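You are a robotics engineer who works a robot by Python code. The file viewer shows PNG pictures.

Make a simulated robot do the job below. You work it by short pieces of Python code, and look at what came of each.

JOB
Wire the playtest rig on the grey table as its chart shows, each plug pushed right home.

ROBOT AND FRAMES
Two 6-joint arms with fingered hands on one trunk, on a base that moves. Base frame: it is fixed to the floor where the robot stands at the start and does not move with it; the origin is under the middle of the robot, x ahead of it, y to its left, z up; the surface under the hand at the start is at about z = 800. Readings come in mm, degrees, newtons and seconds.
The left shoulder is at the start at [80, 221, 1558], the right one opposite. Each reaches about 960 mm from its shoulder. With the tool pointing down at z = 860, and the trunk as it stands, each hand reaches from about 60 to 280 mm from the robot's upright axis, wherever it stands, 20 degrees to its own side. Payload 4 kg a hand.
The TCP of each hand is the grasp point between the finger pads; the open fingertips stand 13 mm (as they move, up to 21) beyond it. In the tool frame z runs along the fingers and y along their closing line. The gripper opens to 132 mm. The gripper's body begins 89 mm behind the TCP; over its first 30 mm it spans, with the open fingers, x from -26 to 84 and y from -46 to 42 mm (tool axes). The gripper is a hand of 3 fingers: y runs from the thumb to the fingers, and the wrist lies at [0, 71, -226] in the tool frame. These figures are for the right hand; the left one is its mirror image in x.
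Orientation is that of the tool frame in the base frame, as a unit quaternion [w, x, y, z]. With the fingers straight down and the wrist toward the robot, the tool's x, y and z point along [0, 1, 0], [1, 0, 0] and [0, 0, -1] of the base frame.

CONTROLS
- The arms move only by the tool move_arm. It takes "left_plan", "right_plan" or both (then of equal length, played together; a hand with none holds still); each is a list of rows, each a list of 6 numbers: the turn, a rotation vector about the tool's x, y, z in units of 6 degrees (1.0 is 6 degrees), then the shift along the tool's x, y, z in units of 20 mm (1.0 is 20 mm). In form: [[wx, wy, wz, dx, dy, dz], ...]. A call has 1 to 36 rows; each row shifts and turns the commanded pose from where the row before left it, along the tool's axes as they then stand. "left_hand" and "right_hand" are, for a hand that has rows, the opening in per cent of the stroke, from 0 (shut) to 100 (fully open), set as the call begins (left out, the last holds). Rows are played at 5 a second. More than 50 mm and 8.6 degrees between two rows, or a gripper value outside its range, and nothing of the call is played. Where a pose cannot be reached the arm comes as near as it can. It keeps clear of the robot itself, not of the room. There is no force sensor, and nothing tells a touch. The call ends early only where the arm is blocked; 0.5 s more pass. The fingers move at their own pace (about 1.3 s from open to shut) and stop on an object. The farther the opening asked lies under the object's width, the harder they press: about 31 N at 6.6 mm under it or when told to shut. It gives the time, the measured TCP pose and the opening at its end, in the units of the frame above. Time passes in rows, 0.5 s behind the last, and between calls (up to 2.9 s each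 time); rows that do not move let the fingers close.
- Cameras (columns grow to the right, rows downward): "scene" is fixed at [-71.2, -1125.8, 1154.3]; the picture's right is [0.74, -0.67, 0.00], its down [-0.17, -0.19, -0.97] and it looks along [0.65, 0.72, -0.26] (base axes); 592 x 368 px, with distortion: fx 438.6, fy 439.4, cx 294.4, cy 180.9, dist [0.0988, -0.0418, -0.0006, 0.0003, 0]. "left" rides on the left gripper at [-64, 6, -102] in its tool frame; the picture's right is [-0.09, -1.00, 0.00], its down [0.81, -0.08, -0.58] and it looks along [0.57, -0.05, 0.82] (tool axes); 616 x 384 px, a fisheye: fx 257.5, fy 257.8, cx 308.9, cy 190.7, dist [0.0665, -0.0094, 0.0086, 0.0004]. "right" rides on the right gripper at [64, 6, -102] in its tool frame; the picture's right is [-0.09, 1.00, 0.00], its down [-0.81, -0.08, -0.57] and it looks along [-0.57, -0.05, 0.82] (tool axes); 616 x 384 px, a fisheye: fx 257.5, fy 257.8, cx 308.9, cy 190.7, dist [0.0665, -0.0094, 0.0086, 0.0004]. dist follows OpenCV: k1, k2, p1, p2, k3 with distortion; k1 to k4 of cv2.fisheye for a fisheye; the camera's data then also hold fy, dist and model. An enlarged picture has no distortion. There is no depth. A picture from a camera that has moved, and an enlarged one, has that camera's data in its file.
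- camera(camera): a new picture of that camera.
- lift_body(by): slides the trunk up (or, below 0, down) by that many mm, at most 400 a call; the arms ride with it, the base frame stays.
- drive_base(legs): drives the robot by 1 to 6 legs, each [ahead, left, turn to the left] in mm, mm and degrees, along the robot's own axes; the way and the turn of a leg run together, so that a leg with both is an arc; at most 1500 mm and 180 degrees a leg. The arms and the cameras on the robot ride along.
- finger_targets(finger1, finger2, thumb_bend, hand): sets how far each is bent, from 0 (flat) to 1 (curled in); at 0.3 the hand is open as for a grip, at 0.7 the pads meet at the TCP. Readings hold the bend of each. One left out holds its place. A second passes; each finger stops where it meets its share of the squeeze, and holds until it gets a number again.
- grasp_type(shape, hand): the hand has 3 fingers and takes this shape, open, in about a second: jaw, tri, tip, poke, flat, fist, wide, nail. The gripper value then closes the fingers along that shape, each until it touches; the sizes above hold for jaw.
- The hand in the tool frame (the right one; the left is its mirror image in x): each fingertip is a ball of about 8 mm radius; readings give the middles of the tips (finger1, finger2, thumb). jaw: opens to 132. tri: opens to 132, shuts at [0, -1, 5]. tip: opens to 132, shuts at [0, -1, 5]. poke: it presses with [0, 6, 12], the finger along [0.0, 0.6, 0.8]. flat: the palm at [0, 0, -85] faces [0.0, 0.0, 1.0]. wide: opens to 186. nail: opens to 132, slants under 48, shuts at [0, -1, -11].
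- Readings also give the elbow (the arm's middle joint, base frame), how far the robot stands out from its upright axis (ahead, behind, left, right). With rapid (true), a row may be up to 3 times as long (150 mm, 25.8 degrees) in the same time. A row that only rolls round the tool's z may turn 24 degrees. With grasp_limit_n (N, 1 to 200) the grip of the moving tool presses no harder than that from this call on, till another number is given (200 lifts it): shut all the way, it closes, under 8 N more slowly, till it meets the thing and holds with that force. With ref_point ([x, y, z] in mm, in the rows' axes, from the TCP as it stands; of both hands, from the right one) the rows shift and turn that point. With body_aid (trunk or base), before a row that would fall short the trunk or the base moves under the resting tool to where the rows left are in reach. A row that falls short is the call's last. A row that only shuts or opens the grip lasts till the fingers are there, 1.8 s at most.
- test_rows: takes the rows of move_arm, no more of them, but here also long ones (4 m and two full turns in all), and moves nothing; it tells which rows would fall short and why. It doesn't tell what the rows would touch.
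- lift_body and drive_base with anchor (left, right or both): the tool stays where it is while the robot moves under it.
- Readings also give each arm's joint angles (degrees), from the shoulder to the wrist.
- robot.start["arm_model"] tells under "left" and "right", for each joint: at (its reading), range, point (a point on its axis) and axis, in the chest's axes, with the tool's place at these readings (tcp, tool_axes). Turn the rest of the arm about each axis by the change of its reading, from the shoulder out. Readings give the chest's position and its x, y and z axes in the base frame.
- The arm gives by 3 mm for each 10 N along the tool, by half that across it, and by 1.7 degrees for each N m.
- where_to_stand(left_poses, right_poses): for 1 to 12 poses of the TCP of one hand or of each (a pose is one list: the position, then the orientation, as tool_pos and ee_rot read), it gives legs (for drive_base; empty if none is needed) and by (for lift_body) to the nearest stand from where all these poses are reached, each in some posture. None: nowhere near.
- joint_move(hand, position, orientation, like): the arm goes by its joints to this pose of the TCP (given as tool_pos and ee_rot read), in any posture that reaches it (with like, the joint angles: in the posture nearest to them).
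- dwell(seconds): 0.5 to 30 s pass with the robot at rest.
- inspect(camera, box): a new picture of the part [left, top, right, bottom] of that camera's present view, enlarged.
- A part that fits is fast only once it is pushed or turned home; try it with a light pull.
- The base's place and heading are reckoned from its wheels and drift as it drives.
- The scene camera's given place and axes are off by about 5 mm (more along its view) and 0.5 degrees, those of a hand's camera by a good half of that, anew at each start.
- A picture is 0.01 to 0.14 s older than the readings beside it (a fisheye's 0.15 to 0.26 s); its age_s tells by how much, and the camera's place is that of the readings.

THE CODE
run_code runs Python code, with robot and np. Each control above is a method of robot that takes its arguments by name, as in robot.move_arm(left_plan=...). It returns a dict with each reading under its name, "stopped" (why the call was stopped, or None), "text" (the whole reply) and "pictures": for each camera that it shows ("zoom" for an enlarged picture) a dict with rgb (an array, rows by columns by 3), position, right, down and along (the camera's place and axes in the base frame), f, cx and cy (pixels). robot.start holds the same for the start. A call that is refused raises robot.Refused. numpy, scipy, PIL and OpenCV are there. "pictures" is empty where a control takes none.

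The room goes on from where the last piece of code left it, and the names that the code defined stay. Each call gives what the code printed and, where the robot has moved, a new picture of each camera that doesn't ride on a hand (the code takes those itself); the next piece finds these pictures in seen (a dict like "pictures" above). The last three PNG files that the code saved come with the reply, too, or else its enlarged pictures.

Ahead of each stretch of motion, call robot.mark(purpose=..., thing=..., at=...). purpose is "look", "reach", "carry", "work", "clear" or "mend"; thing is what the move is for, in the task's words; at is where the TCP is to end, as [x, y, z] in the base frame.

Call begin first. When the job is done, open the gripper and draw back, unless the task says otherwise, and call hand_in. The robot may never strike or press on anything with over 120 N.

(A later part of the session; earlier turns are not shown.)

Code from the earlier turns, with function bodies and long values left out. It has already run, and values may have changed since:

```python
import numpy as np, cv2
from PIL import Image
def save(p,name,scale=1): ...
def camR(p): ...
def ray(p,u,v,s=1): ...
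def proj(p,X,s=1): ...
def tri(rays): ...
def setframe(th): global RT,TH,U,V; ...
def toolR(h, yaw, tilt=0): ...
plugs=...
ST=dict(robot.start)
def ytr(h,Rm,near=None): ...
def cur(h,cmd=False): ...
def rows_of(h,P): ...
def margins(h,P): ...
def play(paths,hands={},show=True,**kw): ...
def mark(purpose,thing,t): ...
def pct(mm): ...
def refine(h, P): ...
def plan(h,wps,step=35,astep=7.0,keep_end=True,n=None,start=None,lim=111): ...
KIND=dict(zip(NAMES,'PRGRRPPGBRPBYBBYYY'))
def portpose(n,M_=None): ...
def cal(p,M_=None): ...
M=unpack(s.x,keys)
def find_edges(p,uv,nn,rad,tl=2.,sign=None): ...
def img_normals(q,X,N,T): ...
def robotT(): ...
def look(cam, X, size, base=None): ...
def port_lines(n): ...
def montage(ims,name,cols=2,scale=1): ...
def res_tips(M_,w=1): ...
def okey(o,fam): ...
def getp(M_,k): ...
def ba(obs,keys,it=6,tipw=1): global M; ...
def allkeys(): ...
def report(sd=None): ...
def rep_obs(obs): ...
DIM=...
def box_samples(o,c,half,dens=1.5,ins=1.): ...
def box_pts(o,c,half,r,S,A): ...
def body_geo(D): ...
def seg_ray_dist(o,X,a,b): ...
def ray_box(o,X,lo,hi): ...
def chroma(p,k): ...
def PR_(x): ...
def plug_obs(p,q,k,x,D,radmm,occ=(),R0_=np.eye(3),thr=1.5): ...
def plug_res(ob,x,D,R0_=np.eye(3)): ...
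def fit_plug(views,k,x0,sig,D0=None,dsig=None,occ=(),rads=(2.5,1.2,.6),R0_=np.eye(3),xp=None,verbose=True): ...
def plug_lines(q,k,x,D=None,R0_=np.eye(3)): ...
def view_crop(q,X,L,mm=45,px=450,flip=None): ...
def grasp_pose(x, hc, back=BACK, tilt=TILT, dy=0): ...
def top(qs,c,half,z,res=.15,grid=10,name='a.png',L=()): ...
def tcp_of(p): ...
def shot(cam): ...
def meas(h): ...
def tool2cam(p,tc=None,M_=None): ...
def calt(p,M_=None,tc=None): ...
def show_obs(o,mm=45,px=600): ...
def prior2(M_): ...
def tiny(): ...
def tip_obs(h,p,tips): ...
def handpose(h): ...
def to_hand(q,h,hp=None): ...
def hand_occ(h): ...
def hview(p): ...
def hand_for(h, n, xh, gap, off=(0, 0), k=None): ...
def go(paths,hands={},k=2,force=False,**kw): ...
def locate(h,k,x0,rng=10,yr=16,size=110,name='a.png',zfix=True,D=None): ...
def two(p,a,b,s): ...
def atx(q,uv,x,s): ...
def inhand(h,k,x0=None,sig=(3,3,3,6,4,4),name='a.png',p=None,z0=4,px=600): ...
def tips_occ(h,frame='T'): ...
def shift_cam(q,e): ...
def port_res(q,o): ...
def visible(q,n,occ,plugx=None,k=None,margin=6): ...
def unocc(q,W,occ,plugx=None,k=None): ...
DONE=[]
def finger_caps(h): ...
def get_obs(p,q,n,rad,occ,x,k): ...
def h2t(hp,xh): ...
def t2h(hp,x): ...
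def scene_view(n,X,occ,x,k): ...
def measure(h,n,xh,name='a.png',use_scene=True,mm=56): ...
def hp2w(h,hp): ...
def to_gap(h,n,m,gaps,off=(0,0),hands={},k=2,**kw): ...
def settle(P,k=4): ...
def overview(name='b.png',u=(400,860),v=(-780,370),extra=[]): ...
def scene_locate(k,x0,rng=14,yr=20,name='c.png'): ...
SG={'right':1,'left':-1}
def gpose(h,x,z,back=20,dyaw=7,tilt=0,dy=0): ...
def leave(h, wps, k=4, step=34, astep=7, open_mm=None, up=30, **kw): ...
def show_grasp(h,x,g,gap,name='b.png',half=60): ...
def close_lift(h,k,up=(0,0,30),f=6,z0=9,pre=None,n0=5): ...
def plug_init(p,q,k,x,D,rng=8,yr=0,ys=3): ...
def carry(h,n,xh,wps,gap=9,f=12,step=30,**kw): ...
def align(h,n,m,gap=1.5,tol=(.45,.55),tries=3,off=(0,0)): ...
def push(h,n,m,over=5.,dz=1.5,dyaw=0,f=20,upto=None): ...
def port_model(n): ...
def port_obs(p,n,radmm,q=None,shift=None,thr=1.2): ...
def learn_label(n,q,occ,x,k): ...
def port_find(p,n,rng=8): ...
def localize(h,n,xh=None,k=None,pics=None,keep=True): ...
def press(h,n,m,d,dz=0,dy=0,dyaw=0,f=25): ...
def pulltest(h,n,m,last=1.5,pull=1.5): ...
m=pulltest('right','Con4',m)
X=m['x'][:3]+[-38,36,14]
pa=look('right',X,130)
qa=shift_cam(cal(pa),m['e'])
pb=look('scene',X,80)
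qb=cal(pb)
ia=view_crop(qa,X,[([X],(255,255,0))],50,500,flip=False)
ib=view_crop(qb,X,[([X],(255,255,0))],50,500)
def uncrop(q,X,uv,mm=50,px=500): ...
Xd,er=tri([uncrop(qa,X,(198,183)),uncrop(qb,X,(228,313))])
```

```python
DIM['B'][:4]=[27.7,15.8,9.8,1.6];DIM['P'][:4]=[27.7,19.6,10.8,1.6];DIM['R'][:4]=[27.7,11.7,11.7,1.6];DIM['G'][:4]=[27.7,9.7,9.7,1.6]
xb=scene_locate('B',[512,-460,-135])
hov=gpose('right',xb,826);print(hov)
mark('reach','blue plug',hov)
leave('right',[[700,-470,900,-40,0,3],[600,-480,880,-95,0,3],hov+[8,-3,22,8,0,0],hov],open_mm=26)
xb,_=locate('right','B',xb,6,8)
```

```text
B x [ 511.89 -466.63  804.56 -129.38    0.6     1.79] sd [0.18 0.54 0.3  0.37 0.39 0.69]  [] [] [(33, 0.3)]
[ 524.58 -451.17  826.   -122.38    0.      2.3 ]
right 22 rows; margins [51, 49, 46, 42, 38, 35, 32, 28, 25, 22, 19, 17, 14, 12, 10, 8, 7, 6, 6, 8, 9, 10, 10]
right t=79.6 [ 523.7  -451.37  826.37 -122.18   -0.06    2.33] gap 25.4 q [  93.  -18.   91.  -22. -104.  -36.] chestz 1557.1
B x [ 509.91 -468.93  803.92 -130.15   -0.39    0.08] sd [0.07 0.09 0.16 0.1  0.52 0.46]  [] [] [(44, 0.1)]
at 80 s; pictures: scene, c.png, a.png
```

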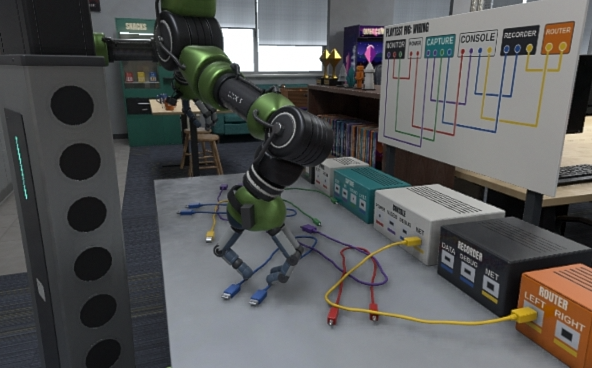

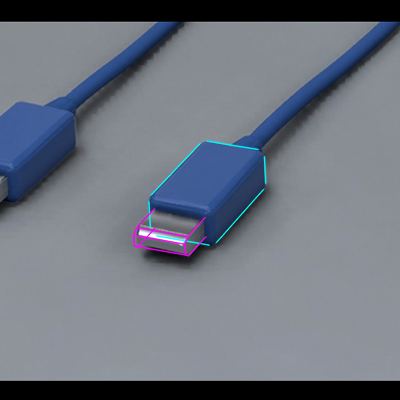

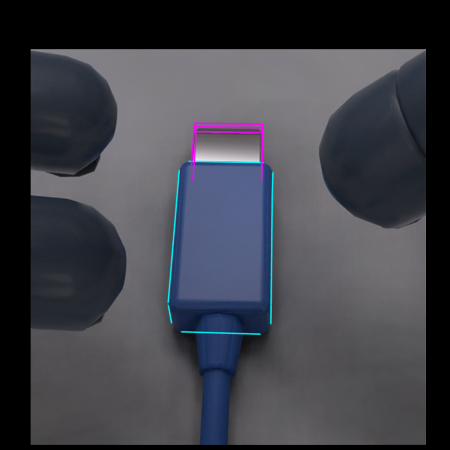

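```python
DIM['B'][4]=9
def descend(h,k,x,back=20,over=1.3,dyaw=7,zt=None):
    zc=(x[2]-DIM[k][2]/2 if zt is None else zt)-2.65;g=gpose(h,x,zc-over,back,dyaw)
    P=np.vstack([plan(h,[g+[0,0,14,0,0,0],g+[0,0,3,0,0,0]],step=12),g]);go({h:P},k=3)
    xt=inhand(h,k,z0=2.65+DIM[k][2]/2,px=450,name='c.png')[0];print('table in hand',xt[2]-DIM[k][2]/2,ST[h+'_fingertips']);return xt
def fixpre(xt,k,back=20,h='right'):
    dx=xt[0]-back;dy=xt[1]+back*np.sin(np.radians(-xt[3]))+SG[h]*.3;dz=min(0,xt[2]-DIM[k][2]/2-2.65+.5)
    dz=dz-1 if dz<-.3 else 0
    return (dx,dy,dz) if (abs(dx)>1.2 or abs(dy)>2 or dz) else None
xt=descend('right','B',xb)
pre=fixpre(xt,'B');print(pre)
xh=close_lift('right','B',pre=pre,z0=7.5)
ps=look('scene',cur('right')[:3]+[0,0,10],60);save(ps,'b.png',1.)
```

```text
right 4 rows; margins [10, 11, 12, 14, 14]
right t=81.4 [ 524.34 -452.33  796.56 -123.2     0.      1.82] gap 26.8 q [  93.  -15.   84.  -22. -100.  -34.] chestz 1557.6
B x [19.93 -1.84  7.6  -7.06 -0.7  -2.1 ] sd [0.09 0.04 0.11 0.09 0.37 0.4 ]  [] [] [(45, 0.04)]
table in hand 2.6999967832533827 [[12.4, 21.0, -11.2], [-11.9, 21.0, -10.6], [0.2, -21.2, -12.7]]
None
right t=84.2 [ 525.41 -452.95  825.02 -123.16   -0.02    2.21] gap 12.3 q [  93.  -18.   91.  -22. -104.  -36.] chestz 1558.8
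[[12.2, 13.6, -9.6], [-12.2, 12.7, -11.4], [-0.1, -14.3, -13.3]]
B x [20.24 -2.47  7.78 -6.79  0.45 -2.25] sd [0.13 0.06 0.16 0.14 0.54 0.57]  [] [] [(24, 0.04)]
at 84 s; pictures: scene, c.png, a.png, b.png
```

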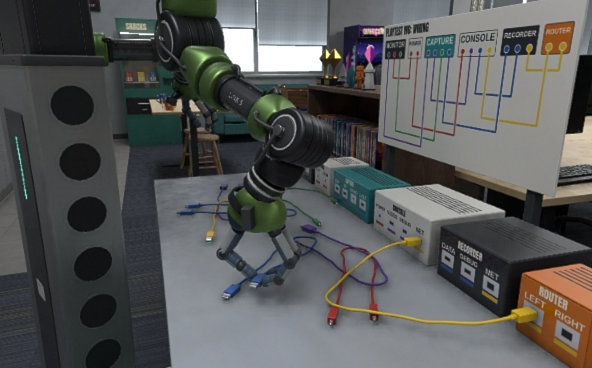

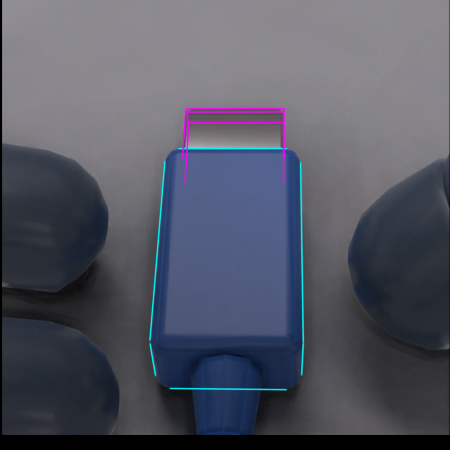

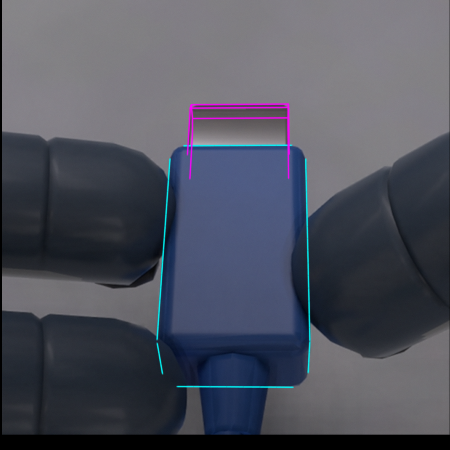

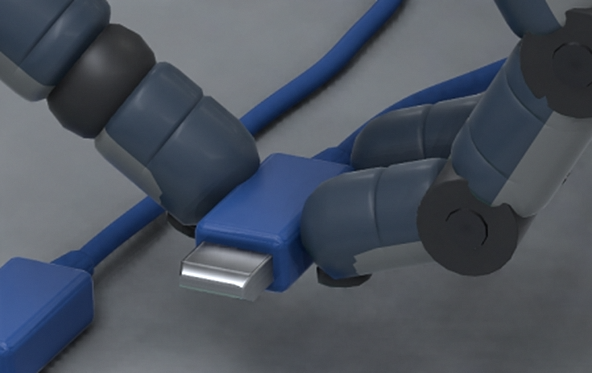

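```python
m=carry('right','Con3',xh,[[560,-490,900,-100,0,3],[650,-480,940,-50,0,3],[725,-400,905,-8,0,3]],gap=11,f=10)
```

```text
right 24 rows; margins [10, 9, 7, 5, 5, 6, 6, 7, 8, 10, 11, 13, 16, 18, 20, 23, 25, 27, 30, 33, 37, 41, 44, 45, 44]
right t=89.6 [ 792.51 -368.13  831.38    6.55   -0.15    2.24] gap 10.9 q [ 32.  -9.  85. -39. -69. -93.] chestz 1558.9
B x [21.03 -2.28 10.15 -8.53  4.54 -4.87] sd [0.32 0.08 0.28 0.2  1.37 1.18]  [] [] [(19, 0.41)]
loc [ 0.12  0.64 -1.59  0.08  0.04  0.04] sd [0.05 0.03 0.06] [('Con2', 7, 0.18), ('Con3', 51, 0.27), ('Con4', 21, 0.18), ('Cap4', 13, 0.28), ('Con2', 12, 0.23), ('Con3', 47, 0.2), ('Con4', 47, 0.18), ('Rec1', 49, 0.19)]
label points 50
B x [ 814.27 -367.58  839.57   -1.97    4.89   -3.14] sd [0.15 0.1  0.22 0.27 0.54 0.78]  [] [] [(13, 0.12), (4, 0.4)]
tip-port (hand cam only) [-10.31  -1.39   1.11] [-1.95  4.76 -2.88]  both [-10.22  -1.38   1.03] [-1.97  4.89 -3.14] front gap 19.18 scene shift [0.22 0.72]
in hand [21.26 -2.24  9.93 -8.37  5.4  -5.42] gap 10.9
at 90 s; pictures: scene, a.png
```

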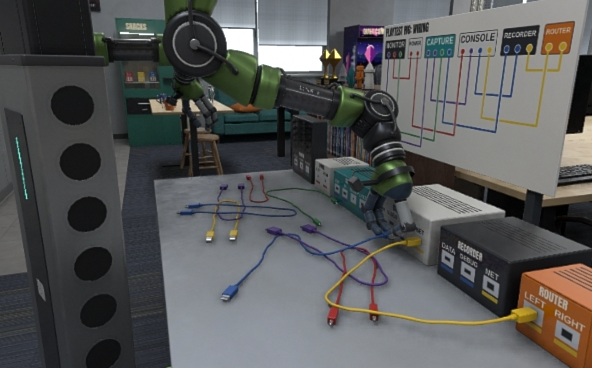

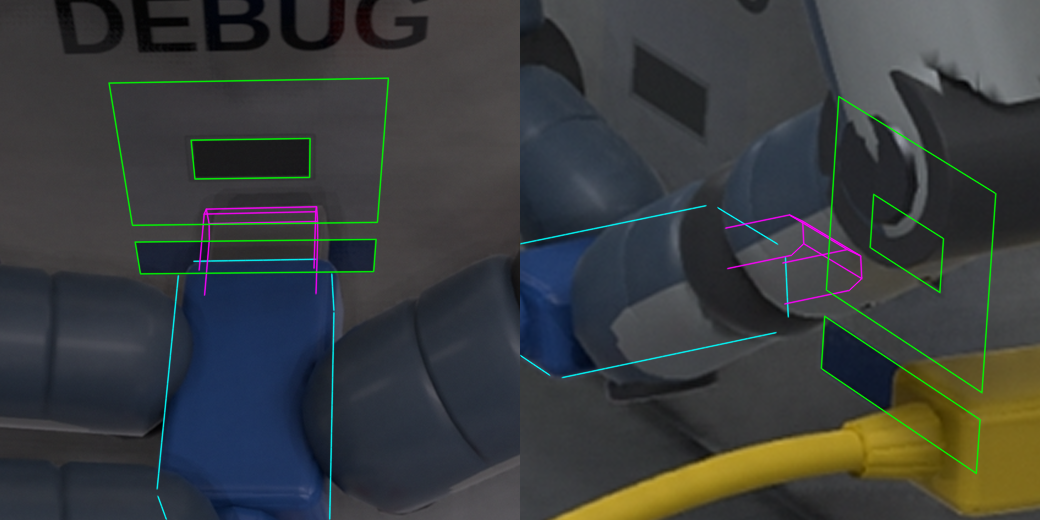

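```python
def bright(q,g=1.8):
    q=dict(q);q['rgb']=np.clip(q['rgb'].astype(float)*g,0,255).astype(np.uint8);return q
P_,Hm=handpose('right');ph=look('right',P_+Hm@[10,0,9],100);ctr=m['x'][:3]-[10,0,0]
montage([view_crop(bright(hview(ph),2.2),np.array([10,0,9.]),[],50,700),view_crop(bright(m['qs']),ctr-[6,0,0],[],50,700)],'a.png');print(ST['right_fingertips'])
```

```text
[[11.6, 12.4, -10.8], [-12.2, 12.7, -11.4], [0.4, -12.5, -13.8]]
at 90 s; pictures: a.png
```

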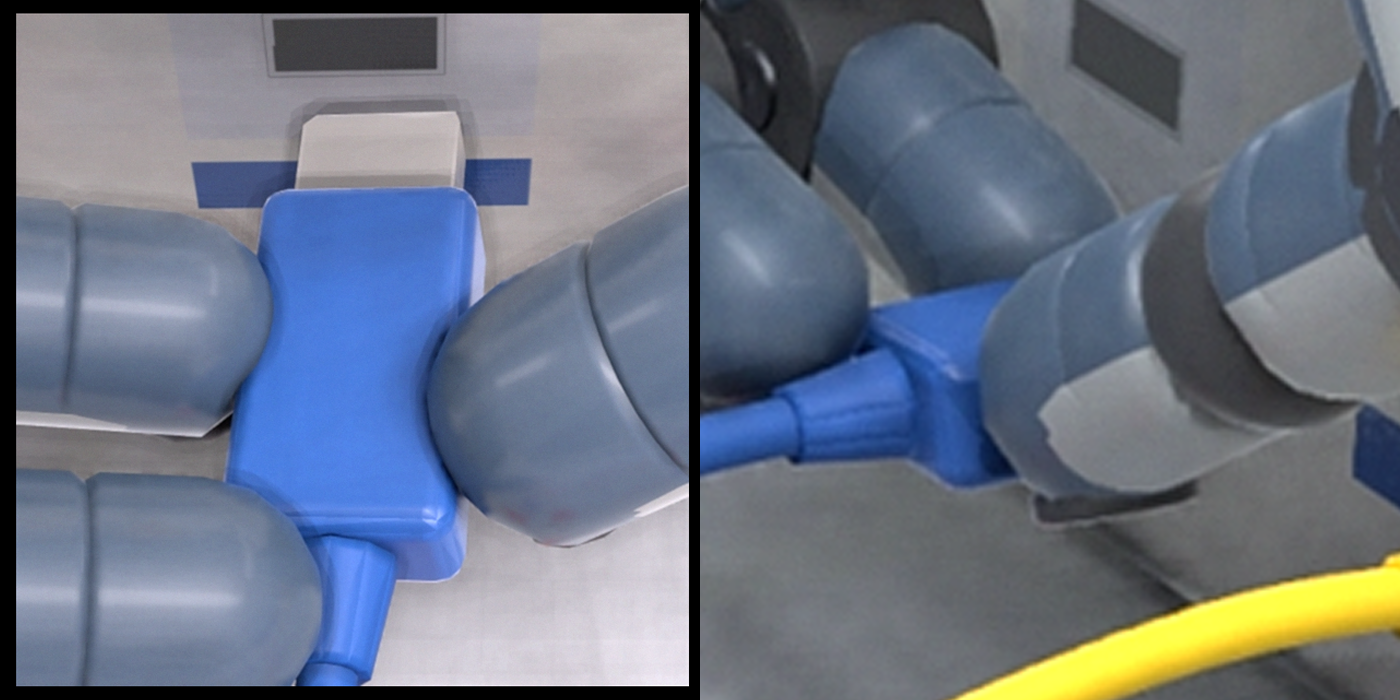

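```python
_fit0=fit_plug
def plug_obs(p,q,k,x,D,radmm,occ=(),R0_=np.eye(3),thr=1.2):
    Rp=R0_@PR_(x);o=Rp.T@(q['position']-x[:3]);c,half,r=body_geo(D);S,A=box_samples(o,c,half,dens=1.,ins=.6)
    X,N,T=box_pts(o,c,half,r,S,A)
    ok=seg_ray_dist(o,X,np.array([-D[0]-1,0,0]),np.array([-D[0]-22,0,0]))[0]>3.9
    ok&=~ray_box(o,X,np.array([0,-D[5]/2-.7,-D[6]/2-.7]),np.array([D[4]+.7,D[5]/2+.7,D[6]/2+.7]))|(o[0]<0)
    W=x[:3]+X@Rp.T
    for a,b,rr in occ:
        e,tb=seg_ray_dist(q['position'],W,a,b);ok&=~((e<rr)&(tb<2))
    uv,nn=img_normals(q,W,N@Rp.T,T@Rp.T);sc=q['f']/np.linalg.norm(o)
    d,g=find_edges(chroma(p,k),uv,nn,max(1.5,radmm*sc),tl=max(1,.4*sc),sign=-np.ones(len(uv)));ok&=g>thr
    return dict(q=q,S=S[ok],A=A[ok],m=(uv+d[:,None]*nn)[ok],nn=nn[ok],sc=sc)
def score(views,k,x,occ):
    s=0
    for p,q in views:
        o=plug_obs(p,q,k,x,DIM[k],.5,occ);r=plug_res(o,x,DIM[k]);s+=np.exp(-(r/max(.6,.07*o['sc']))**2).sum()
    return s
def multi_fit(views,k,x0,sig,occ,rolls=(0,-8,-16,8,16),verbose=False):
    res=[]
    for dr in rolls:
        for dz in(0,-1.2):
            y=np.array(x0,float);y[5]+=dr;y[2]+=dz
            y,_=_fit0(views,k,y,sig,occ=occ,rads=(1.8,1,.5),verbose=False);res.append((score(views,k,y,occ),y))
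    res.sort(key=lambda a:-a[0])
    if verbose:
        for s,y in res: print(round(s,1),y)
    return res[0][1]
qh=hview(ph);occ=hand_occ('right')
y=multi_fit([(ph,qh)],'B',m['xh'],np.array([3,3,3,6,6,12.]),occ,rolls=(0,-8,-16,-24),verbose=True)
qs=to_hand(m['qs'],'right',m['hp'])
montage([view_crop(bright(qh,2.2),np.array([10,0,9.]),plug_lines(qh,'B',y),50,600),view_crop(bright(qs),np.array([5,0,9.]),plug_lines(qs,'B',y),50,600)],'a.png')
```

```text
27.6 [ 21.61  -3.2    9.64 -10.87   7.16  -9.34]
19.2 [21.28 -2.18  9.98 -8.27  5.81 -5.73]
19.2 [21.28 -2.18  9.98 -8.28  5.82 -5.77]
18.8 [21.26 -2.19 10.   -8.31  5.72 -5.77]
17.8 [21.25 -2.23 10.   -8.42  5.68 -5.84]
17.8 [21.21 -2.18 10.03 -8.3   5.5  -5.63]
17.6 [21.18 -2.24 10.04 -8.44  5.23 -5.59]
17.2 [21.3  -2.19  9.96 -8.27  5.8  -5.75]
at 90 s; pictures: a.png
```

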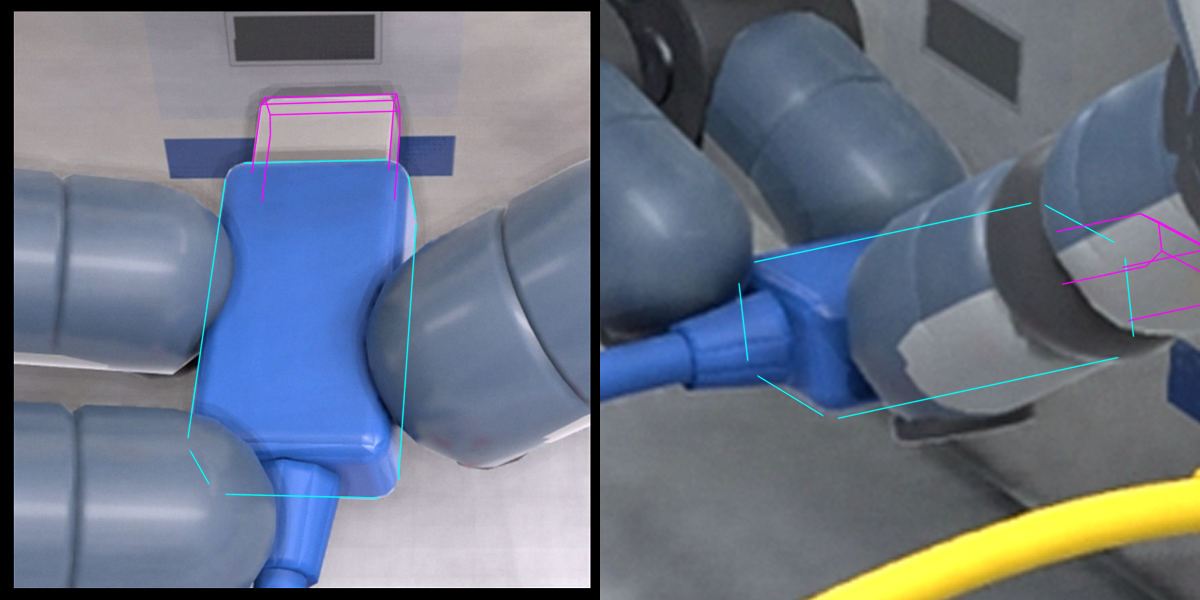

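```python
occ2=[(m['hp'][1].T@(a+m['e'][:3]-m['hp'][0]),m['hp'][1].T@(b+m['e'][:3]-m['hp'][0]),r-1.) for a,b,r in finger_caps('right')]
y2,D=_fit0([(ph,qh),(m['ps'],qs)],'B',y,np.array([2,2,2,4,4,6.]),dsig=np.array([.15,.2,.7,.3]),occ=occ2,rads=(1.2,.8,.5))
ims=[]
for p,q,c in[(ph,qh,np.array([10,0,9.])),(m['ps'],qs,np.array([5,0,9.]))]:
    im=view_crop(bright(q,2),c,plug_lines(q,'B',y2,D),50,600,flip=False).copy();o=plug_obs(p,q,'B',y2,D,.5,occ2)
    uv=proj(q,c)[0];s=600/(50*q['f']/np.linalg.norm(c-q['position']))
    for mm_ in o['m']: cv2.circle(im,tuple(int(round(a)) for a in (mm_-uv)*s+300),2,(255,0,0),-1)
    ims.append(im)
montage(ims,'a.png')
```

```text
B x [ 21.31  -3.18   9.94 -10.88   6.63  -9.14] sd [0.14 0.03 0.25 0.09 0.69 0.41] D [27.67 15.75  9.91  1.71] [0.12 0.07 0.17 0.23] [(36, 0.11), (13, 0.05)]
at 90 s; pictures: a.png
```

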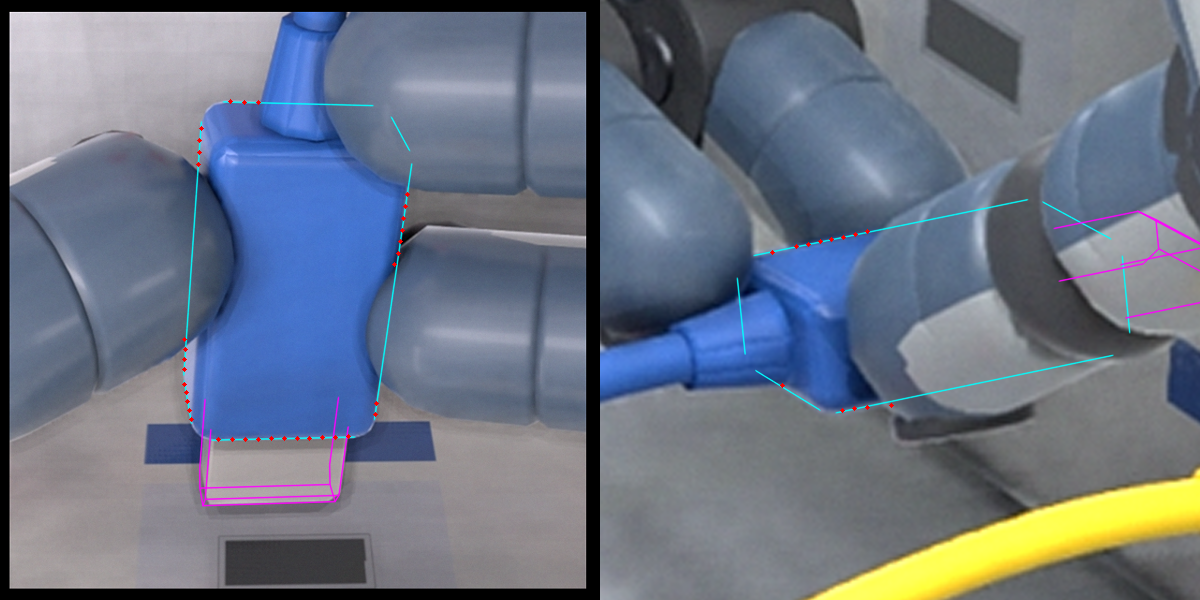

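```python
DIM['B'][:4]=[27.7,15.75,9.9,1.7]
def multi_fit(views,k,x0,sig,occ,verbose=False):
    res=[]
    for d in([0,0,0,0,0,0],[0,-1,0,-2.5,1.5,-4],[0,1,0,2.5,-1.5,4],[0,0,0,0,0,-7],[0,0,0,0,0,7],[1,0,1,0,4,0],[0,0,-1.2,0,-2,0]):
        y,_=_fit0(views,k,np.array(x0,float)+d,sig,occ=occ,rads=(1.6,.9,.5),verbose=False);res.append((score(views,k,y,occ),y))
        if len(res)==1 and res[0][0]>.8*sum(len(plug_obs(p,q,k,y,DIM[k],.5,occ)['S']) for p,q in views) and res[0][0]>30: break
    res.sort(key=lambda a:-a[0])
    if verbose: print([round(s) for s,y in res],res[0][1])
    return res[0][1]
def inhand(h,k,x0=None,sig=(3,3,3,6,5,8),name='a.png',p=None,z0=4,px=450):
    P_,Hm=handpose(h);p=p or look(h,P_+Hm@[12,0,z0],100);q=hview(p)
    if x0 is None: x0=plug_init(p,q,k,np.array([20.,0,z0,-SG[h]*3,0,-SG[h]*2.5]),DIM[k],5,9)
    x=multi_fit([(p,q)],k,x0,np.array(sig,float),hand_occ(h),True)
    im=view_crop(bright(q,1.7),np.array([12.,0,z0]),plug_lines(q,k,x),52,px)
    if name: Image.fromarray(np.ascontiguousarray(im)).save(name)
    return x,p,im
ANG=np.zeros(3)
def hand_for(h,n,xh,gap,off=(0,0),k=None):
    c,Rb=portpose(n);Rp=Rb@PR_(np.r_[0,0,0,ANG]);Hm=Rp@PR_(xh).T;front=c+Rb@[-gap,off[0],off[1]]-Rp[:,0]*DIM[KIND[n]][4]
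    return np.r_[front-Hm@xh[:3],ytr(h,RT@Hm@toolR(h,0,0),0)]
def measure(h,n,xh,name='a.png',use_scene=True,mm=58):
    k=KIND[n];hp=handpose(h);x=h2t(hp,xh);c,Rb=portpose(n)
    p=look(h,x[:3]+PR_(x)[:,0]*(2+.25*np.clip(c[0]-x[0]-DIM[k][4],0,20)),150)
    p1=look(h,x[:3]-PR_(x)[:,0]*9,100)
    xh=multi_fit([(p1,hview(p1))],k,xh,np.array([3,3,3,6,5,8.]),hand_occ(h))
    e=localize(h,n,xh,k,[p]);q=shift_cam(cal(p),e);qh=hview(p);q1=shift_cam(cal(p1),e)
    Hm=camR(q)@camR(qh).T;hp=(q['position']-Hm@qh['position'],Hm);x1=h2t(hp,xh)
    occ=[(a+e[:3],b+e[:3],r) for a,b,r in finger_caps(h)]
    ps,qs,sh=scene_view(n,x1[:3]+[-5,0,0],occ,x1,k)
    views=[(p1,q1)]+([(ps,qs)] if use_scene else [])
    x,_=_fit0(views,k,x1,np.array([2,2,2,4,3,3.]),occ=[(a,b,r-.8) for a,b,r in occ],rads=(.9,.5))
    def rel(x): return Rb.T@(x[:3]+PR_(x)[:,0]*DIM[k][4]-c)
    print('tip-port (hand cam only)',rel(x1),x1[3:],' both',rel(x),x[3:],'FRONT GAP %.2f'%((c-x[:3])@Rb[:,0]))
    xh=t2h(hp,x);print('in hand',xh,'gap',ST[h+'_finger_gap'],'hand',hp2w(h,hp)[3:])
    ctr=x[:3]-PR_(x)[:,0]*2
    montage([view_crop(bright(qq,g_),ctr,plug_lines(qq,k,x)+port_lines(n),mm,480) for qq,g_ in((q,1.9),(qs,1.5))],name)
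    return dict(x=x,xh=xh,hp=hp,rel=rel(x),e=e,p=p,q=q,ps=ps,qs=qs,p1=p1,q1=q1,occ=occ)
m['xh']=y2;ANG=np.array([-1.5,2.,-2.])
print(hand_for('right','Con3',y2,1.5))
m['rel']=h2t(m['hp'],y2)[:3]+PR_(h2t(m['hp'],y2))[:,0]*9-portpose('Con3')[0]
m,ok=align('right','Con3',m,tries=1)
```

```text
[ 800.7  -365.7   830.76    9.8    -3.18    7.88]
right t=91.0 [ 802.41 -366.96  830.23    9.98   -3.22    7.84] gap 10.9 q [  35.   -6.   83.  -33.  -70. -103.] chestz 1558.2
loc [-1.13  1.31  0.6   0.12  0.04 -0.  ] sd [0.04 0.02 0.04] [('Con3', 73, 0.13), ('Con4', 8, 0.65), ('Cap4', 42, 0.18), ('Con3', 55, 0.16), ('Con4', 31, 0.14), ('Rec1', 44, 0.15)]
B x [ 823.56 -366.33  839.04   -1.54    1.98   -1.92] sd [0.05 0.04 0.08 0.1  0.25 0.31]  [] [] [(32, 0.11), (17, 0.08)]
tip-port (hand cam only) [-0.87 -0.07  0.06] [-1.55  2.11 -2.01]  both [-0.89 -0.08  0.05] [-1.54  1.98 -1.92] FRONT GAP 9.89
in hand [ 21.29  -3.36   9.98 -11.2    6.74  -9.11] gap 10.9 hand [ 9.98 -3.25  7.97]
at 91 s; pictures: scene, a.png
```

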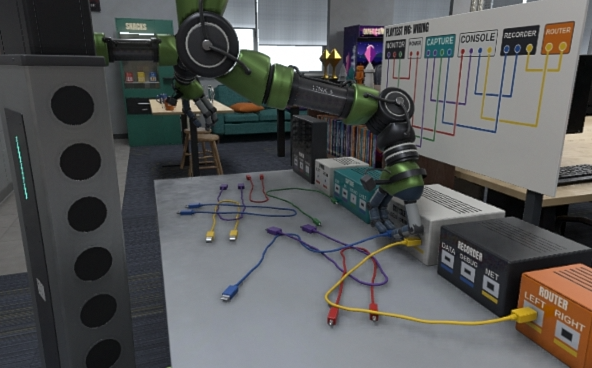

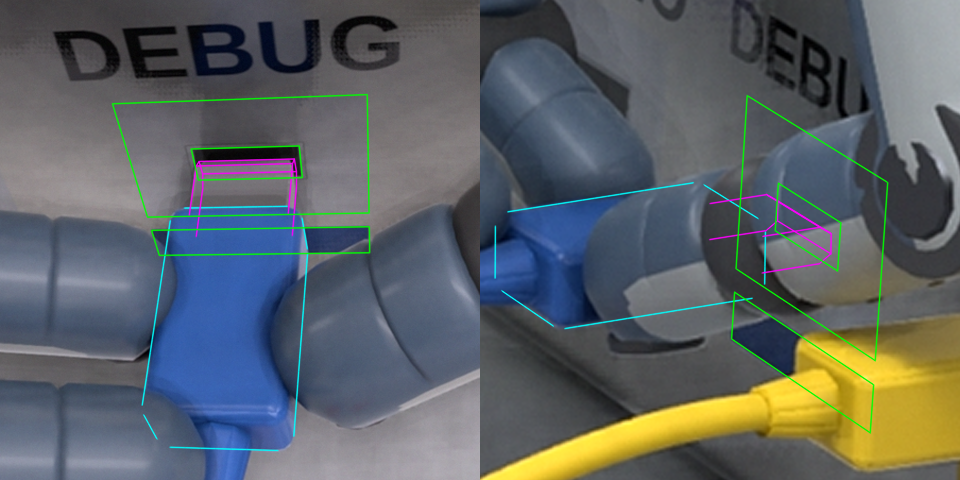

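```python
m=push('right','Con3',m,upto=11,dz=.8,dyaw=-1,f=14)
```

```text
right t=92.7 [ 807.03 -367.31  832.91    8.83   -3.21    8.25] gap 10.8 q [  35.   -5.   82.  -33.  -70. -102.] chestz 1557.3
loc [ 0.01  1.89 -1.33  0.1  -0.14  0.12] sd [0.04 0.02 0.05] [('Con3', 63, 0.18), ('Cap4', 45, 0.12), ('Con3', 55, 0.16), ('Con4', 24, 0.13), ('Rec1', 40, 0.1)]
B x [ 828.38 -366.31  839.18   -1.8    -0.26   -2.48] sd [0.05 0.03 0.08 0.1  0.23 0.32]  [] [] [(32, 0.13), (14, 0.05)]
tip-port (hand cam only) [ 4.01 -0.1  -0.16] [-1.86  0.13 -2.67]  both [ 3.93 -0.11 -0.16] [-1.8  -0.26 -2.48] FRONT GAP 5.07
in hand [ 20.45  -3.06   9.25 -10.73   4.29 -10.09] gap 10.8 hand [ 8.98 -3.05  8.33]
deflection [-6.11  0.15 -0.04  0.    0.2   0.36]
at 93 s; pictures: scene, a.png
```

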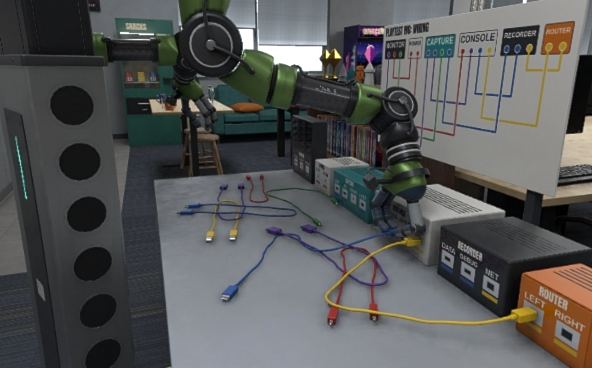

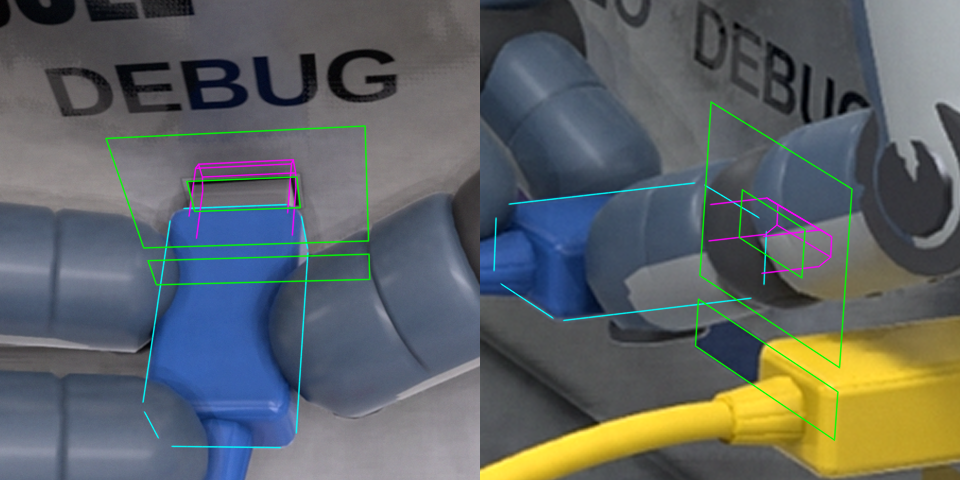

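```python
def press(h,n,m,d,dz=0,dy=0,dyaw=0,dtilt=0,droll=0,f=25):
    s0=cur(h,True);k=int(np.ceil(abs(d)/2.5));P=np.array([s0]+[s0+np.array([d,dy,dz,dyaw,dtilt,droll])*(i+1)/k for i in range(k)])
    play({h:settle(P)},{h:0},grasp_limit_n=f)
    m2=measure(h,n,m['xh']);m2['off']=m['off'];print('deflection',(hp2w(h,m2['hp'])-cur(h,True)-m['off']));return m2
m=press('right','Con3',m,8,dyaw=-2.2,dtilt=2.5,dy=-.3,f=18)
```

```text
right t=94.4 [ 813.26 -364.94  831.76    6.8    -1.24    8.35] gap 10.8 q [ 35.  -5.  82. -32. -70. -99.] chestz 1558.0
loc [-0.88  0.07 -0.54 -0.   -0.13  0.02] sd [0.05 0.02 0.05] [('Con3', 62, 0.12), ('Cap4', 22, 0.1), ('Con3', 47, 0.14), ('Con4', 17, 0.26), ('Rec1', 46, 0.06)]
B x [ 833.18 -366.22  839.21   -2.97    0.71   -3.38] sd [0.05 0.03 0.08 0.1  0.21 0.32]  [] [] [(29, 0.13), (19, 0.13)]
tip-port (hand cam only) [ 8.8  -0.22  0.01] [-3.04  1.08 -3.48]  both [ 8.71 -0.22  0.02] [-2.97  0.71 -3.38] FRONT GAP 0.27
in hand [ 20.3   -2.62   8.86  -9.61   3.21 -11.41] gap 10.8 hand [ 6.84 -1.11  8.33]
deflection [-8.78  1.   -0.38  0.06 -0.36  0.36]
at 94 s; pictures: scene, a.png
```

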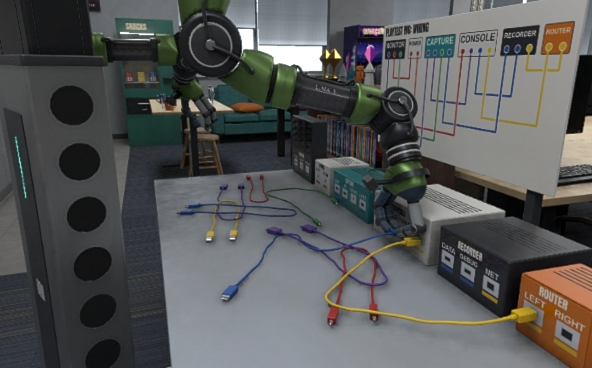

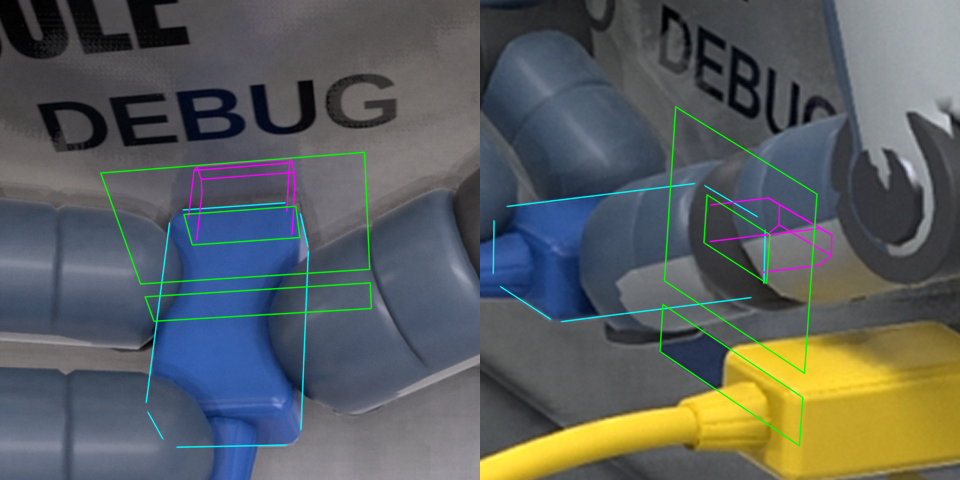

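```python
m=pulltest('right','Con3',m,last=1.)
ov=overview(v=(-700,100))
```

```text
right t=96.3 [ 810.7  -365.26  832.8     6.86   -0.8     8.09] gap 10.2 q [ 35.  -6.  83. -32. -70. -99.] chestz 1557.8
loc [ 1.25  0.79 -0.38  0.06 -0.15  0.05] sd [0.05 0.02 0.05] [('Con3', 57, 0.12), ('Cap4', 23, 0.19), ('Con3', 44, 0.19), ('Con4', 8, 0.63), ('Rec1', 45, 0.08)]
B x [ 833.23 -366.31  839.23   -2.6    -1.25   -3.63] sd [0.05 0.04 0.08 0.12 0.2  0.32]  [] [] [(26, 0.1), (21, 0.19)]
tip-port (hand cam only) [ 8.84 -0.27 -0.27] [-2.67 -0.99 -3.74]  both [ 8.77 -0.25 -0.27] [-2.6  -1.25 -3.63] FRONT GAP 0.22
in hand [ 20.8   -3.38   7.61  -9.61   0.73 -11.54] gap 10.2 hand [ 6.93 -0.64  8.13]
deflection [1.08 0.4  1.19 0.16 0.11 0.16]
at 96 s; pictures: scene, a.png, b.png
```

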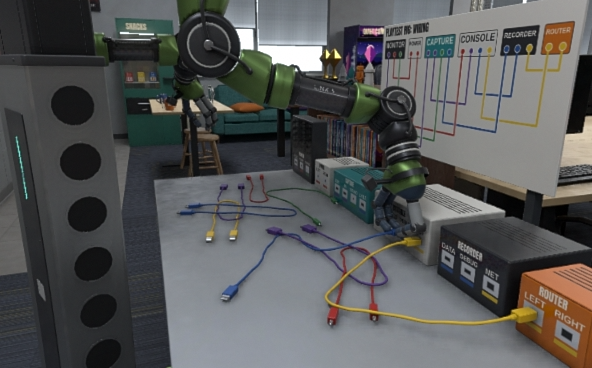

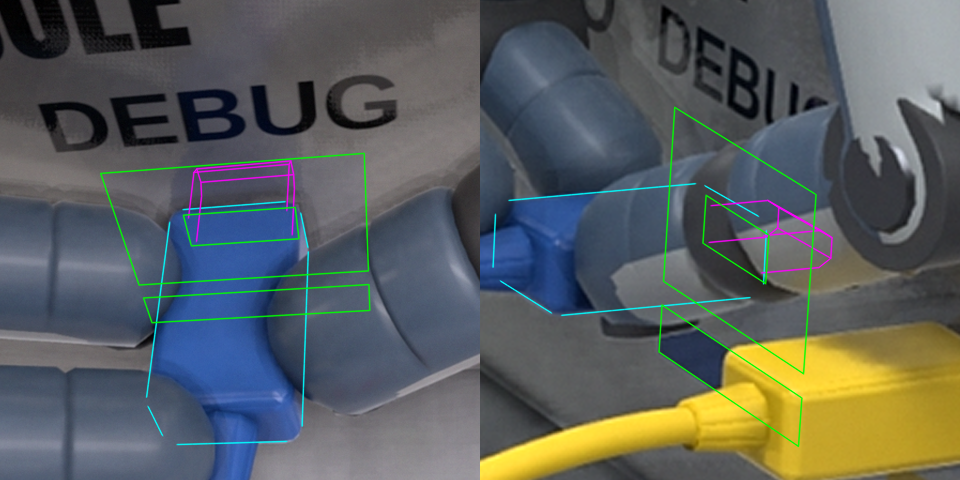

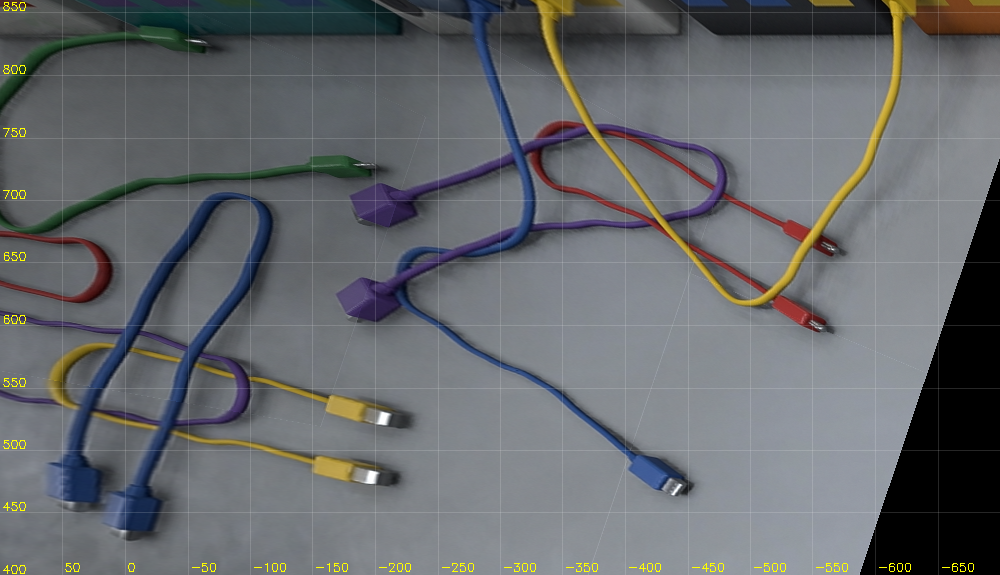

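```python
DONE.append('Con3');ANG=np.zeros(3)
def leave(h,wps,k=4,step=34,astep=7,open_mm=25,up=30,w=None,**kw):
    s0=cur(h,True);s1=s0+[-1,0,2.5,0,0,0]
    P=plan(h,[s0+[-6,0,18,0,0,0],s0+[-16,0,up+10,0,0,0]]+list(wps),step=step,astep=astep,start=s1)
    first=(w or open_mm-10)+5.5
    P0=np.array([s0,s0,s0+[0,0,.5,0,0,0],s1,s0+[-3,0,9,0,0,0]])
    i=next(j for j in range(1,len(P)) if P[j,2]>s0[2]+13);P=refine(h,np.vstack([P0[-1],P[i:]]))
    tx=robot.test_rows(**{h+'_plan':rows_of(h,np.vstack([P0,P[1:]]))[:36]})['text']
    if 'short' in tx: print('NOT MOVED',tx);raise SystemExit
    play({h:P0},{h:pct(first)},show=False)
    return go({h:P},{h:pct(open_mm)},k=k,**kw)
xb=scene_locate('P',[695,-200,108])
hov=gpose('right',xb,826,back=19,dyaw=5);print(hov)
mark('reach','purple plug',hov)
leave('right',[[745,-290,885,55,0,3],hov+[4,-12,25,-10,0,0],hov],open_mm=29.5,w=15.8)
xb,_=locate('right','P',xb,6,8)
show_grasp('right',xb,gpose('right',xb,0,19,5),29.5)
```

```text
P x [ 688.74 -199.79  805.11  112.88   -0.25    2.08] sd [0.29 0.75 0.29 0.73 0.29 0.35]  [] [] [(59, 0.13)]
[ 696.12 -217.3   826.    117.88    0.      2.3 ]
right 19 rows; margins [44, 41, 39, 42, 45, 44, 43, 42, 41, 39, 33, 26, 19, 10, 1, -7, 4, 14, 23, 27]
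NOT MOVED right hand would fall short: row 13, 14, 15, 16, 17, 18, 19, 20 (row 13: the arm would meet the robot's body; short by 5.0 mm and 3.0 degrees; no clear posture reaches the last pose from here; it does with the base 0.0 mm ahead and 100.0 to the left; it does with the tool turned by [-10.0, -11.0, 0.0] degrees about the base axes; with body_aid the robot looks for a place from which the rows are in reach)
right fingertips at the last pose, as now bent (base frame): [[543.0, -497.0, 840.0], [539.0, -473.0, 839.0], [565.0, -483.0, 841.0]]
Traceback (most recent call last):
  File "code83", line 16, in <module>
    leave('right',[[745,-290,885,55,0,3],hov+[4,-12,25,-10,0,0],hov],open_mm=29.5,w=15.8)
    ~~~~~^^^^^^^^^^^^^^^^^^^^^^^^^^^^^^^^^^^^^^^^^^^^^^^^^^^^^^^^^^^^^^^^^^^^^^^^^^^^^^^^
  File "code83", line 10, in leave
    if 'short' in tx: print('NOT MOVED',tx);raise SystemExit
                                            ^^^^^^^^^^^^^^^^
SystemExit
at 96 s; pictures: scene, c.png
```

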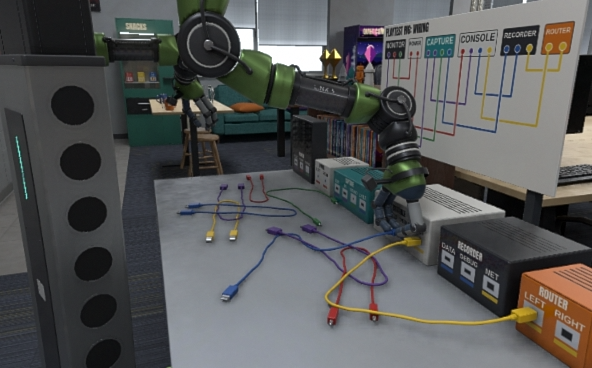

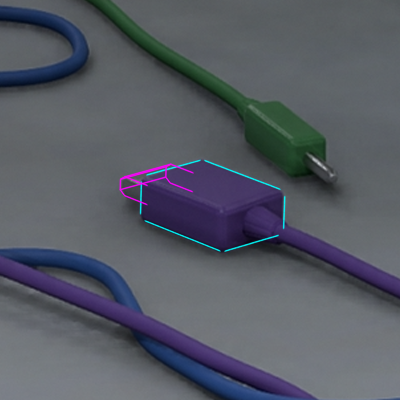

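```python
xb=scene_locate('G',[727,-178,-87])
hov=gpose('right',xb,826,back=18.5,dyaw=4);print(hov)
mark('reach','green plug',hov)
leave('right',[[765,-260,880,-35,0,3],hov+[4,-15,22,10,0,0],hov],open_mm=20.5,w=15.8)
xb,_=locate('right','G',xb,6,8)
show_grasp('right',xb,gpose('right',xb,0,18.5,4),20.5)
```

```text
G x [ 726.46 -190.02  804.54  -87.22    0.64   -0.16] sd [0.32 0.79 0.3  0.59 0.4  0.95]  [] [] [(43, 0.37)]
[ 725.57 -171.54  826.    -83.22    0.      2.3 ]
right 16 rows; margins [44, 41, 37, 32, 26, 20, 14, 9, 4, 4, 4, 4, 4, 4, 4, 4, 3]
right t=102.3 [ 727.17 -171.93  827.05  -83.46   -0.27    2.19] gap 20.5 q [   6.   -7.   82.    8. -112.   12.] chestz 1559.6
G x [ 726.46 -189.4   806.99  -87.51   -0.04   -0.2 ] sd [0.04 0.16 0.3  0.08 0.88 0.5 ]  [] [] [(60, 0.14)]
at 102 s; pictures: scene, c.png, a.png, b.png
```

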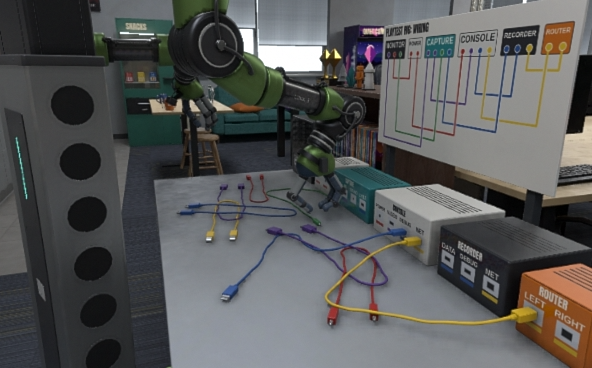

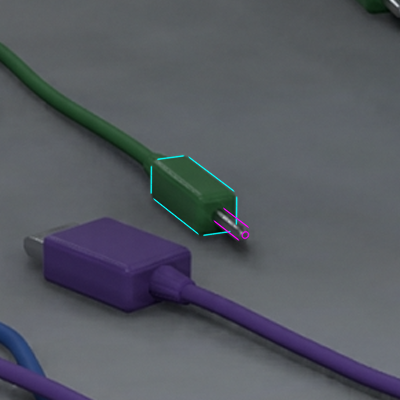

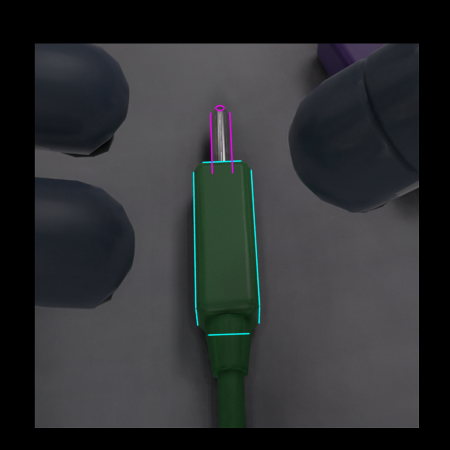

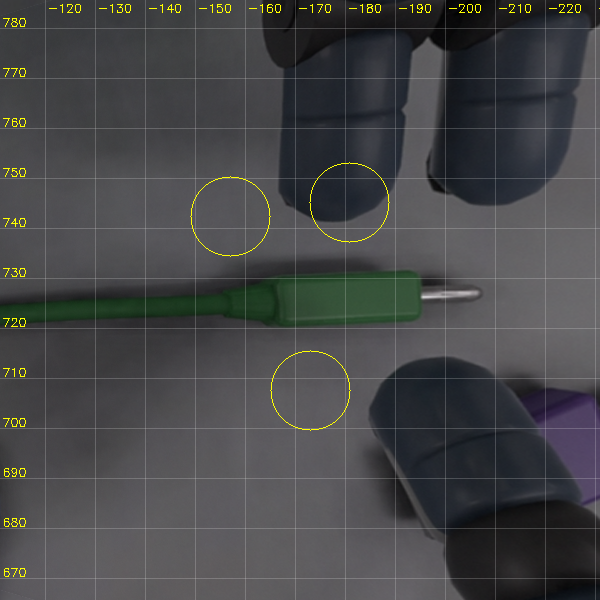

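```python
DIM['G'][:4]=[27.7,9.8,9.8,1.7]
xt=descend('right','G',xb,back=18.5,dyaw=4,zt=800.6)
pre=fixpre(xt,'G',18.5);print(pre)
xh=close_lift('right','G',pre=pre,z0=7.5,up=(0,0,26))
ps=look('scene',cur('right')[:3]+[0,0,10],60);save(ps,'b.png',1.)
```

```text
right 4 rows; margins [3, 4, 6, 7, 8]
right t=104.2 [ 725.74 -170.57  797.75  -83.45    0.01    2.42] gap 21.9 q [   5.   -5.   75.    8. -106.   12.] chestz 1559.6
[59] [19.84 -1.74  7.72 -4.16 -0.5  -2.72]
table in hand 2.8238119496066885 [[12.0, 19.0, -10.7], [-11.6, 17.3, -11.0], [-0.1, -18.8, -13.6]]
(np.float64(1.337812054394405), np.float64(-0.09670576446030049), 0)
right t=108.0 [ 724.63 -173.66  822.11  -83.39   -0.02    2.63] gap 7.4 q [   6.   -7.   82.    8. -111.   12.] chestz 1557.5
[[12.3, 11.1, -10.6], [-11.7, 10.0, -10.9], [0.0, -12.0, -13.5]]
[32, 30, 29, 29, 28, 28, 22] [19.66 -1.14  7.72 -3.76 -0.06 -3.51]
at 108 s; pictures: scene, c.png, a.png, b.png
```

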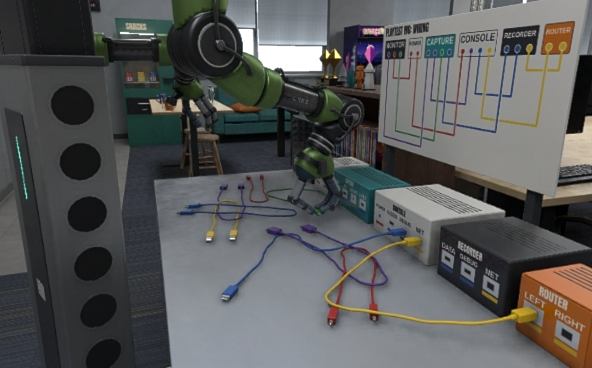

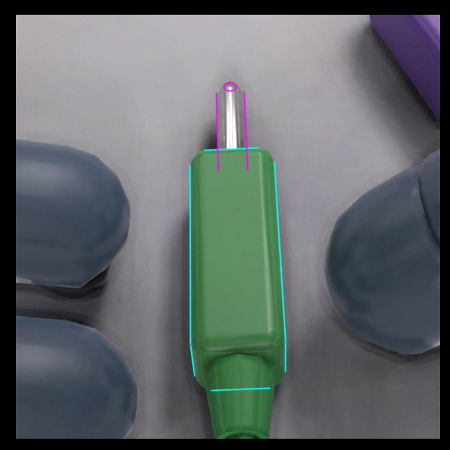

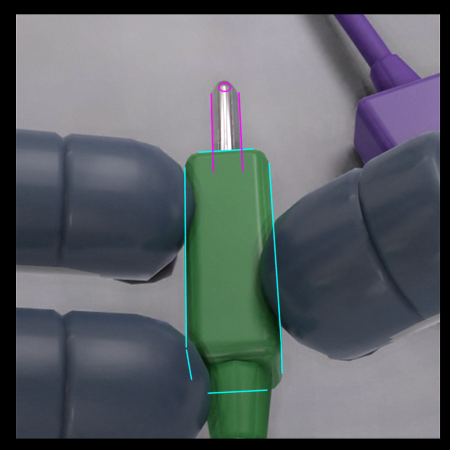

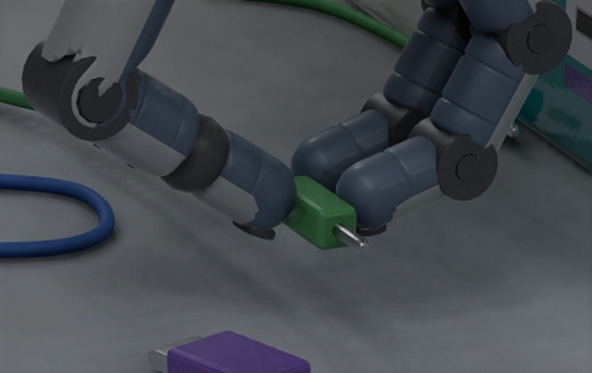

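```python
m=carry('right','Cap3',xh,[[728,-165,848,-55,0,3],[742,-150,846,-18,0,3]],gap=10,f=8)
```

```text
right 16 rows; margins [4, 4, 4, 4, 4, 4, 4, 4, 4, 4, 6, 8, 11, 14, 18, 20, 21]
right t=111.8 [ 790.23 -140.61  832.08    3.94    0.41    3.37] gap 6.1 q [ -8.  -3.  79. -32. -94. -60.] chestz 1557.6
[26, 25, 25, 25, 25, 25, 24] [19.57 -2.11  7.38 -6.6  -0.03 -3.73]
loc [-0.44 -1.03 -1.14  0.13  0.29  0.25] sd [0.07 0.04 0.07] [('Cap2', 8, 0.18), ('Cap3', 58, 0.26), ('Cap4', 17, 0.27), ('Pow2', 17, 0.54), ('Cap2', 9, 0.22), ('Cap3', 47, 0.32), ('Cap4', 37, 0.22), ('Con1', 50, 0.19), ('Con2', 9, 0.14)]
label points 50
G x [ 809.13 -142.75  838.77   -2.44    0.45    0.25] sd [0.33 0.03 0.47 0.1  1.04 0.33]  [] [] [(29, 0.19), (3, 0.17)]
tip-port (hand cam only) [-10.22  -1.13  -0.39] [-2.35 -0.03  0.25]  both [-10.05  -1.15  -0.42] [-2.44  0.45  0.25] FRONT GAP 24.04
in hand [19.26 -2.02  7.89 -6.58  0.73 -3.26] gap 6.1 hand [4.17 0.13 3.52]
at 112 s; pictures: scene, a.png
```

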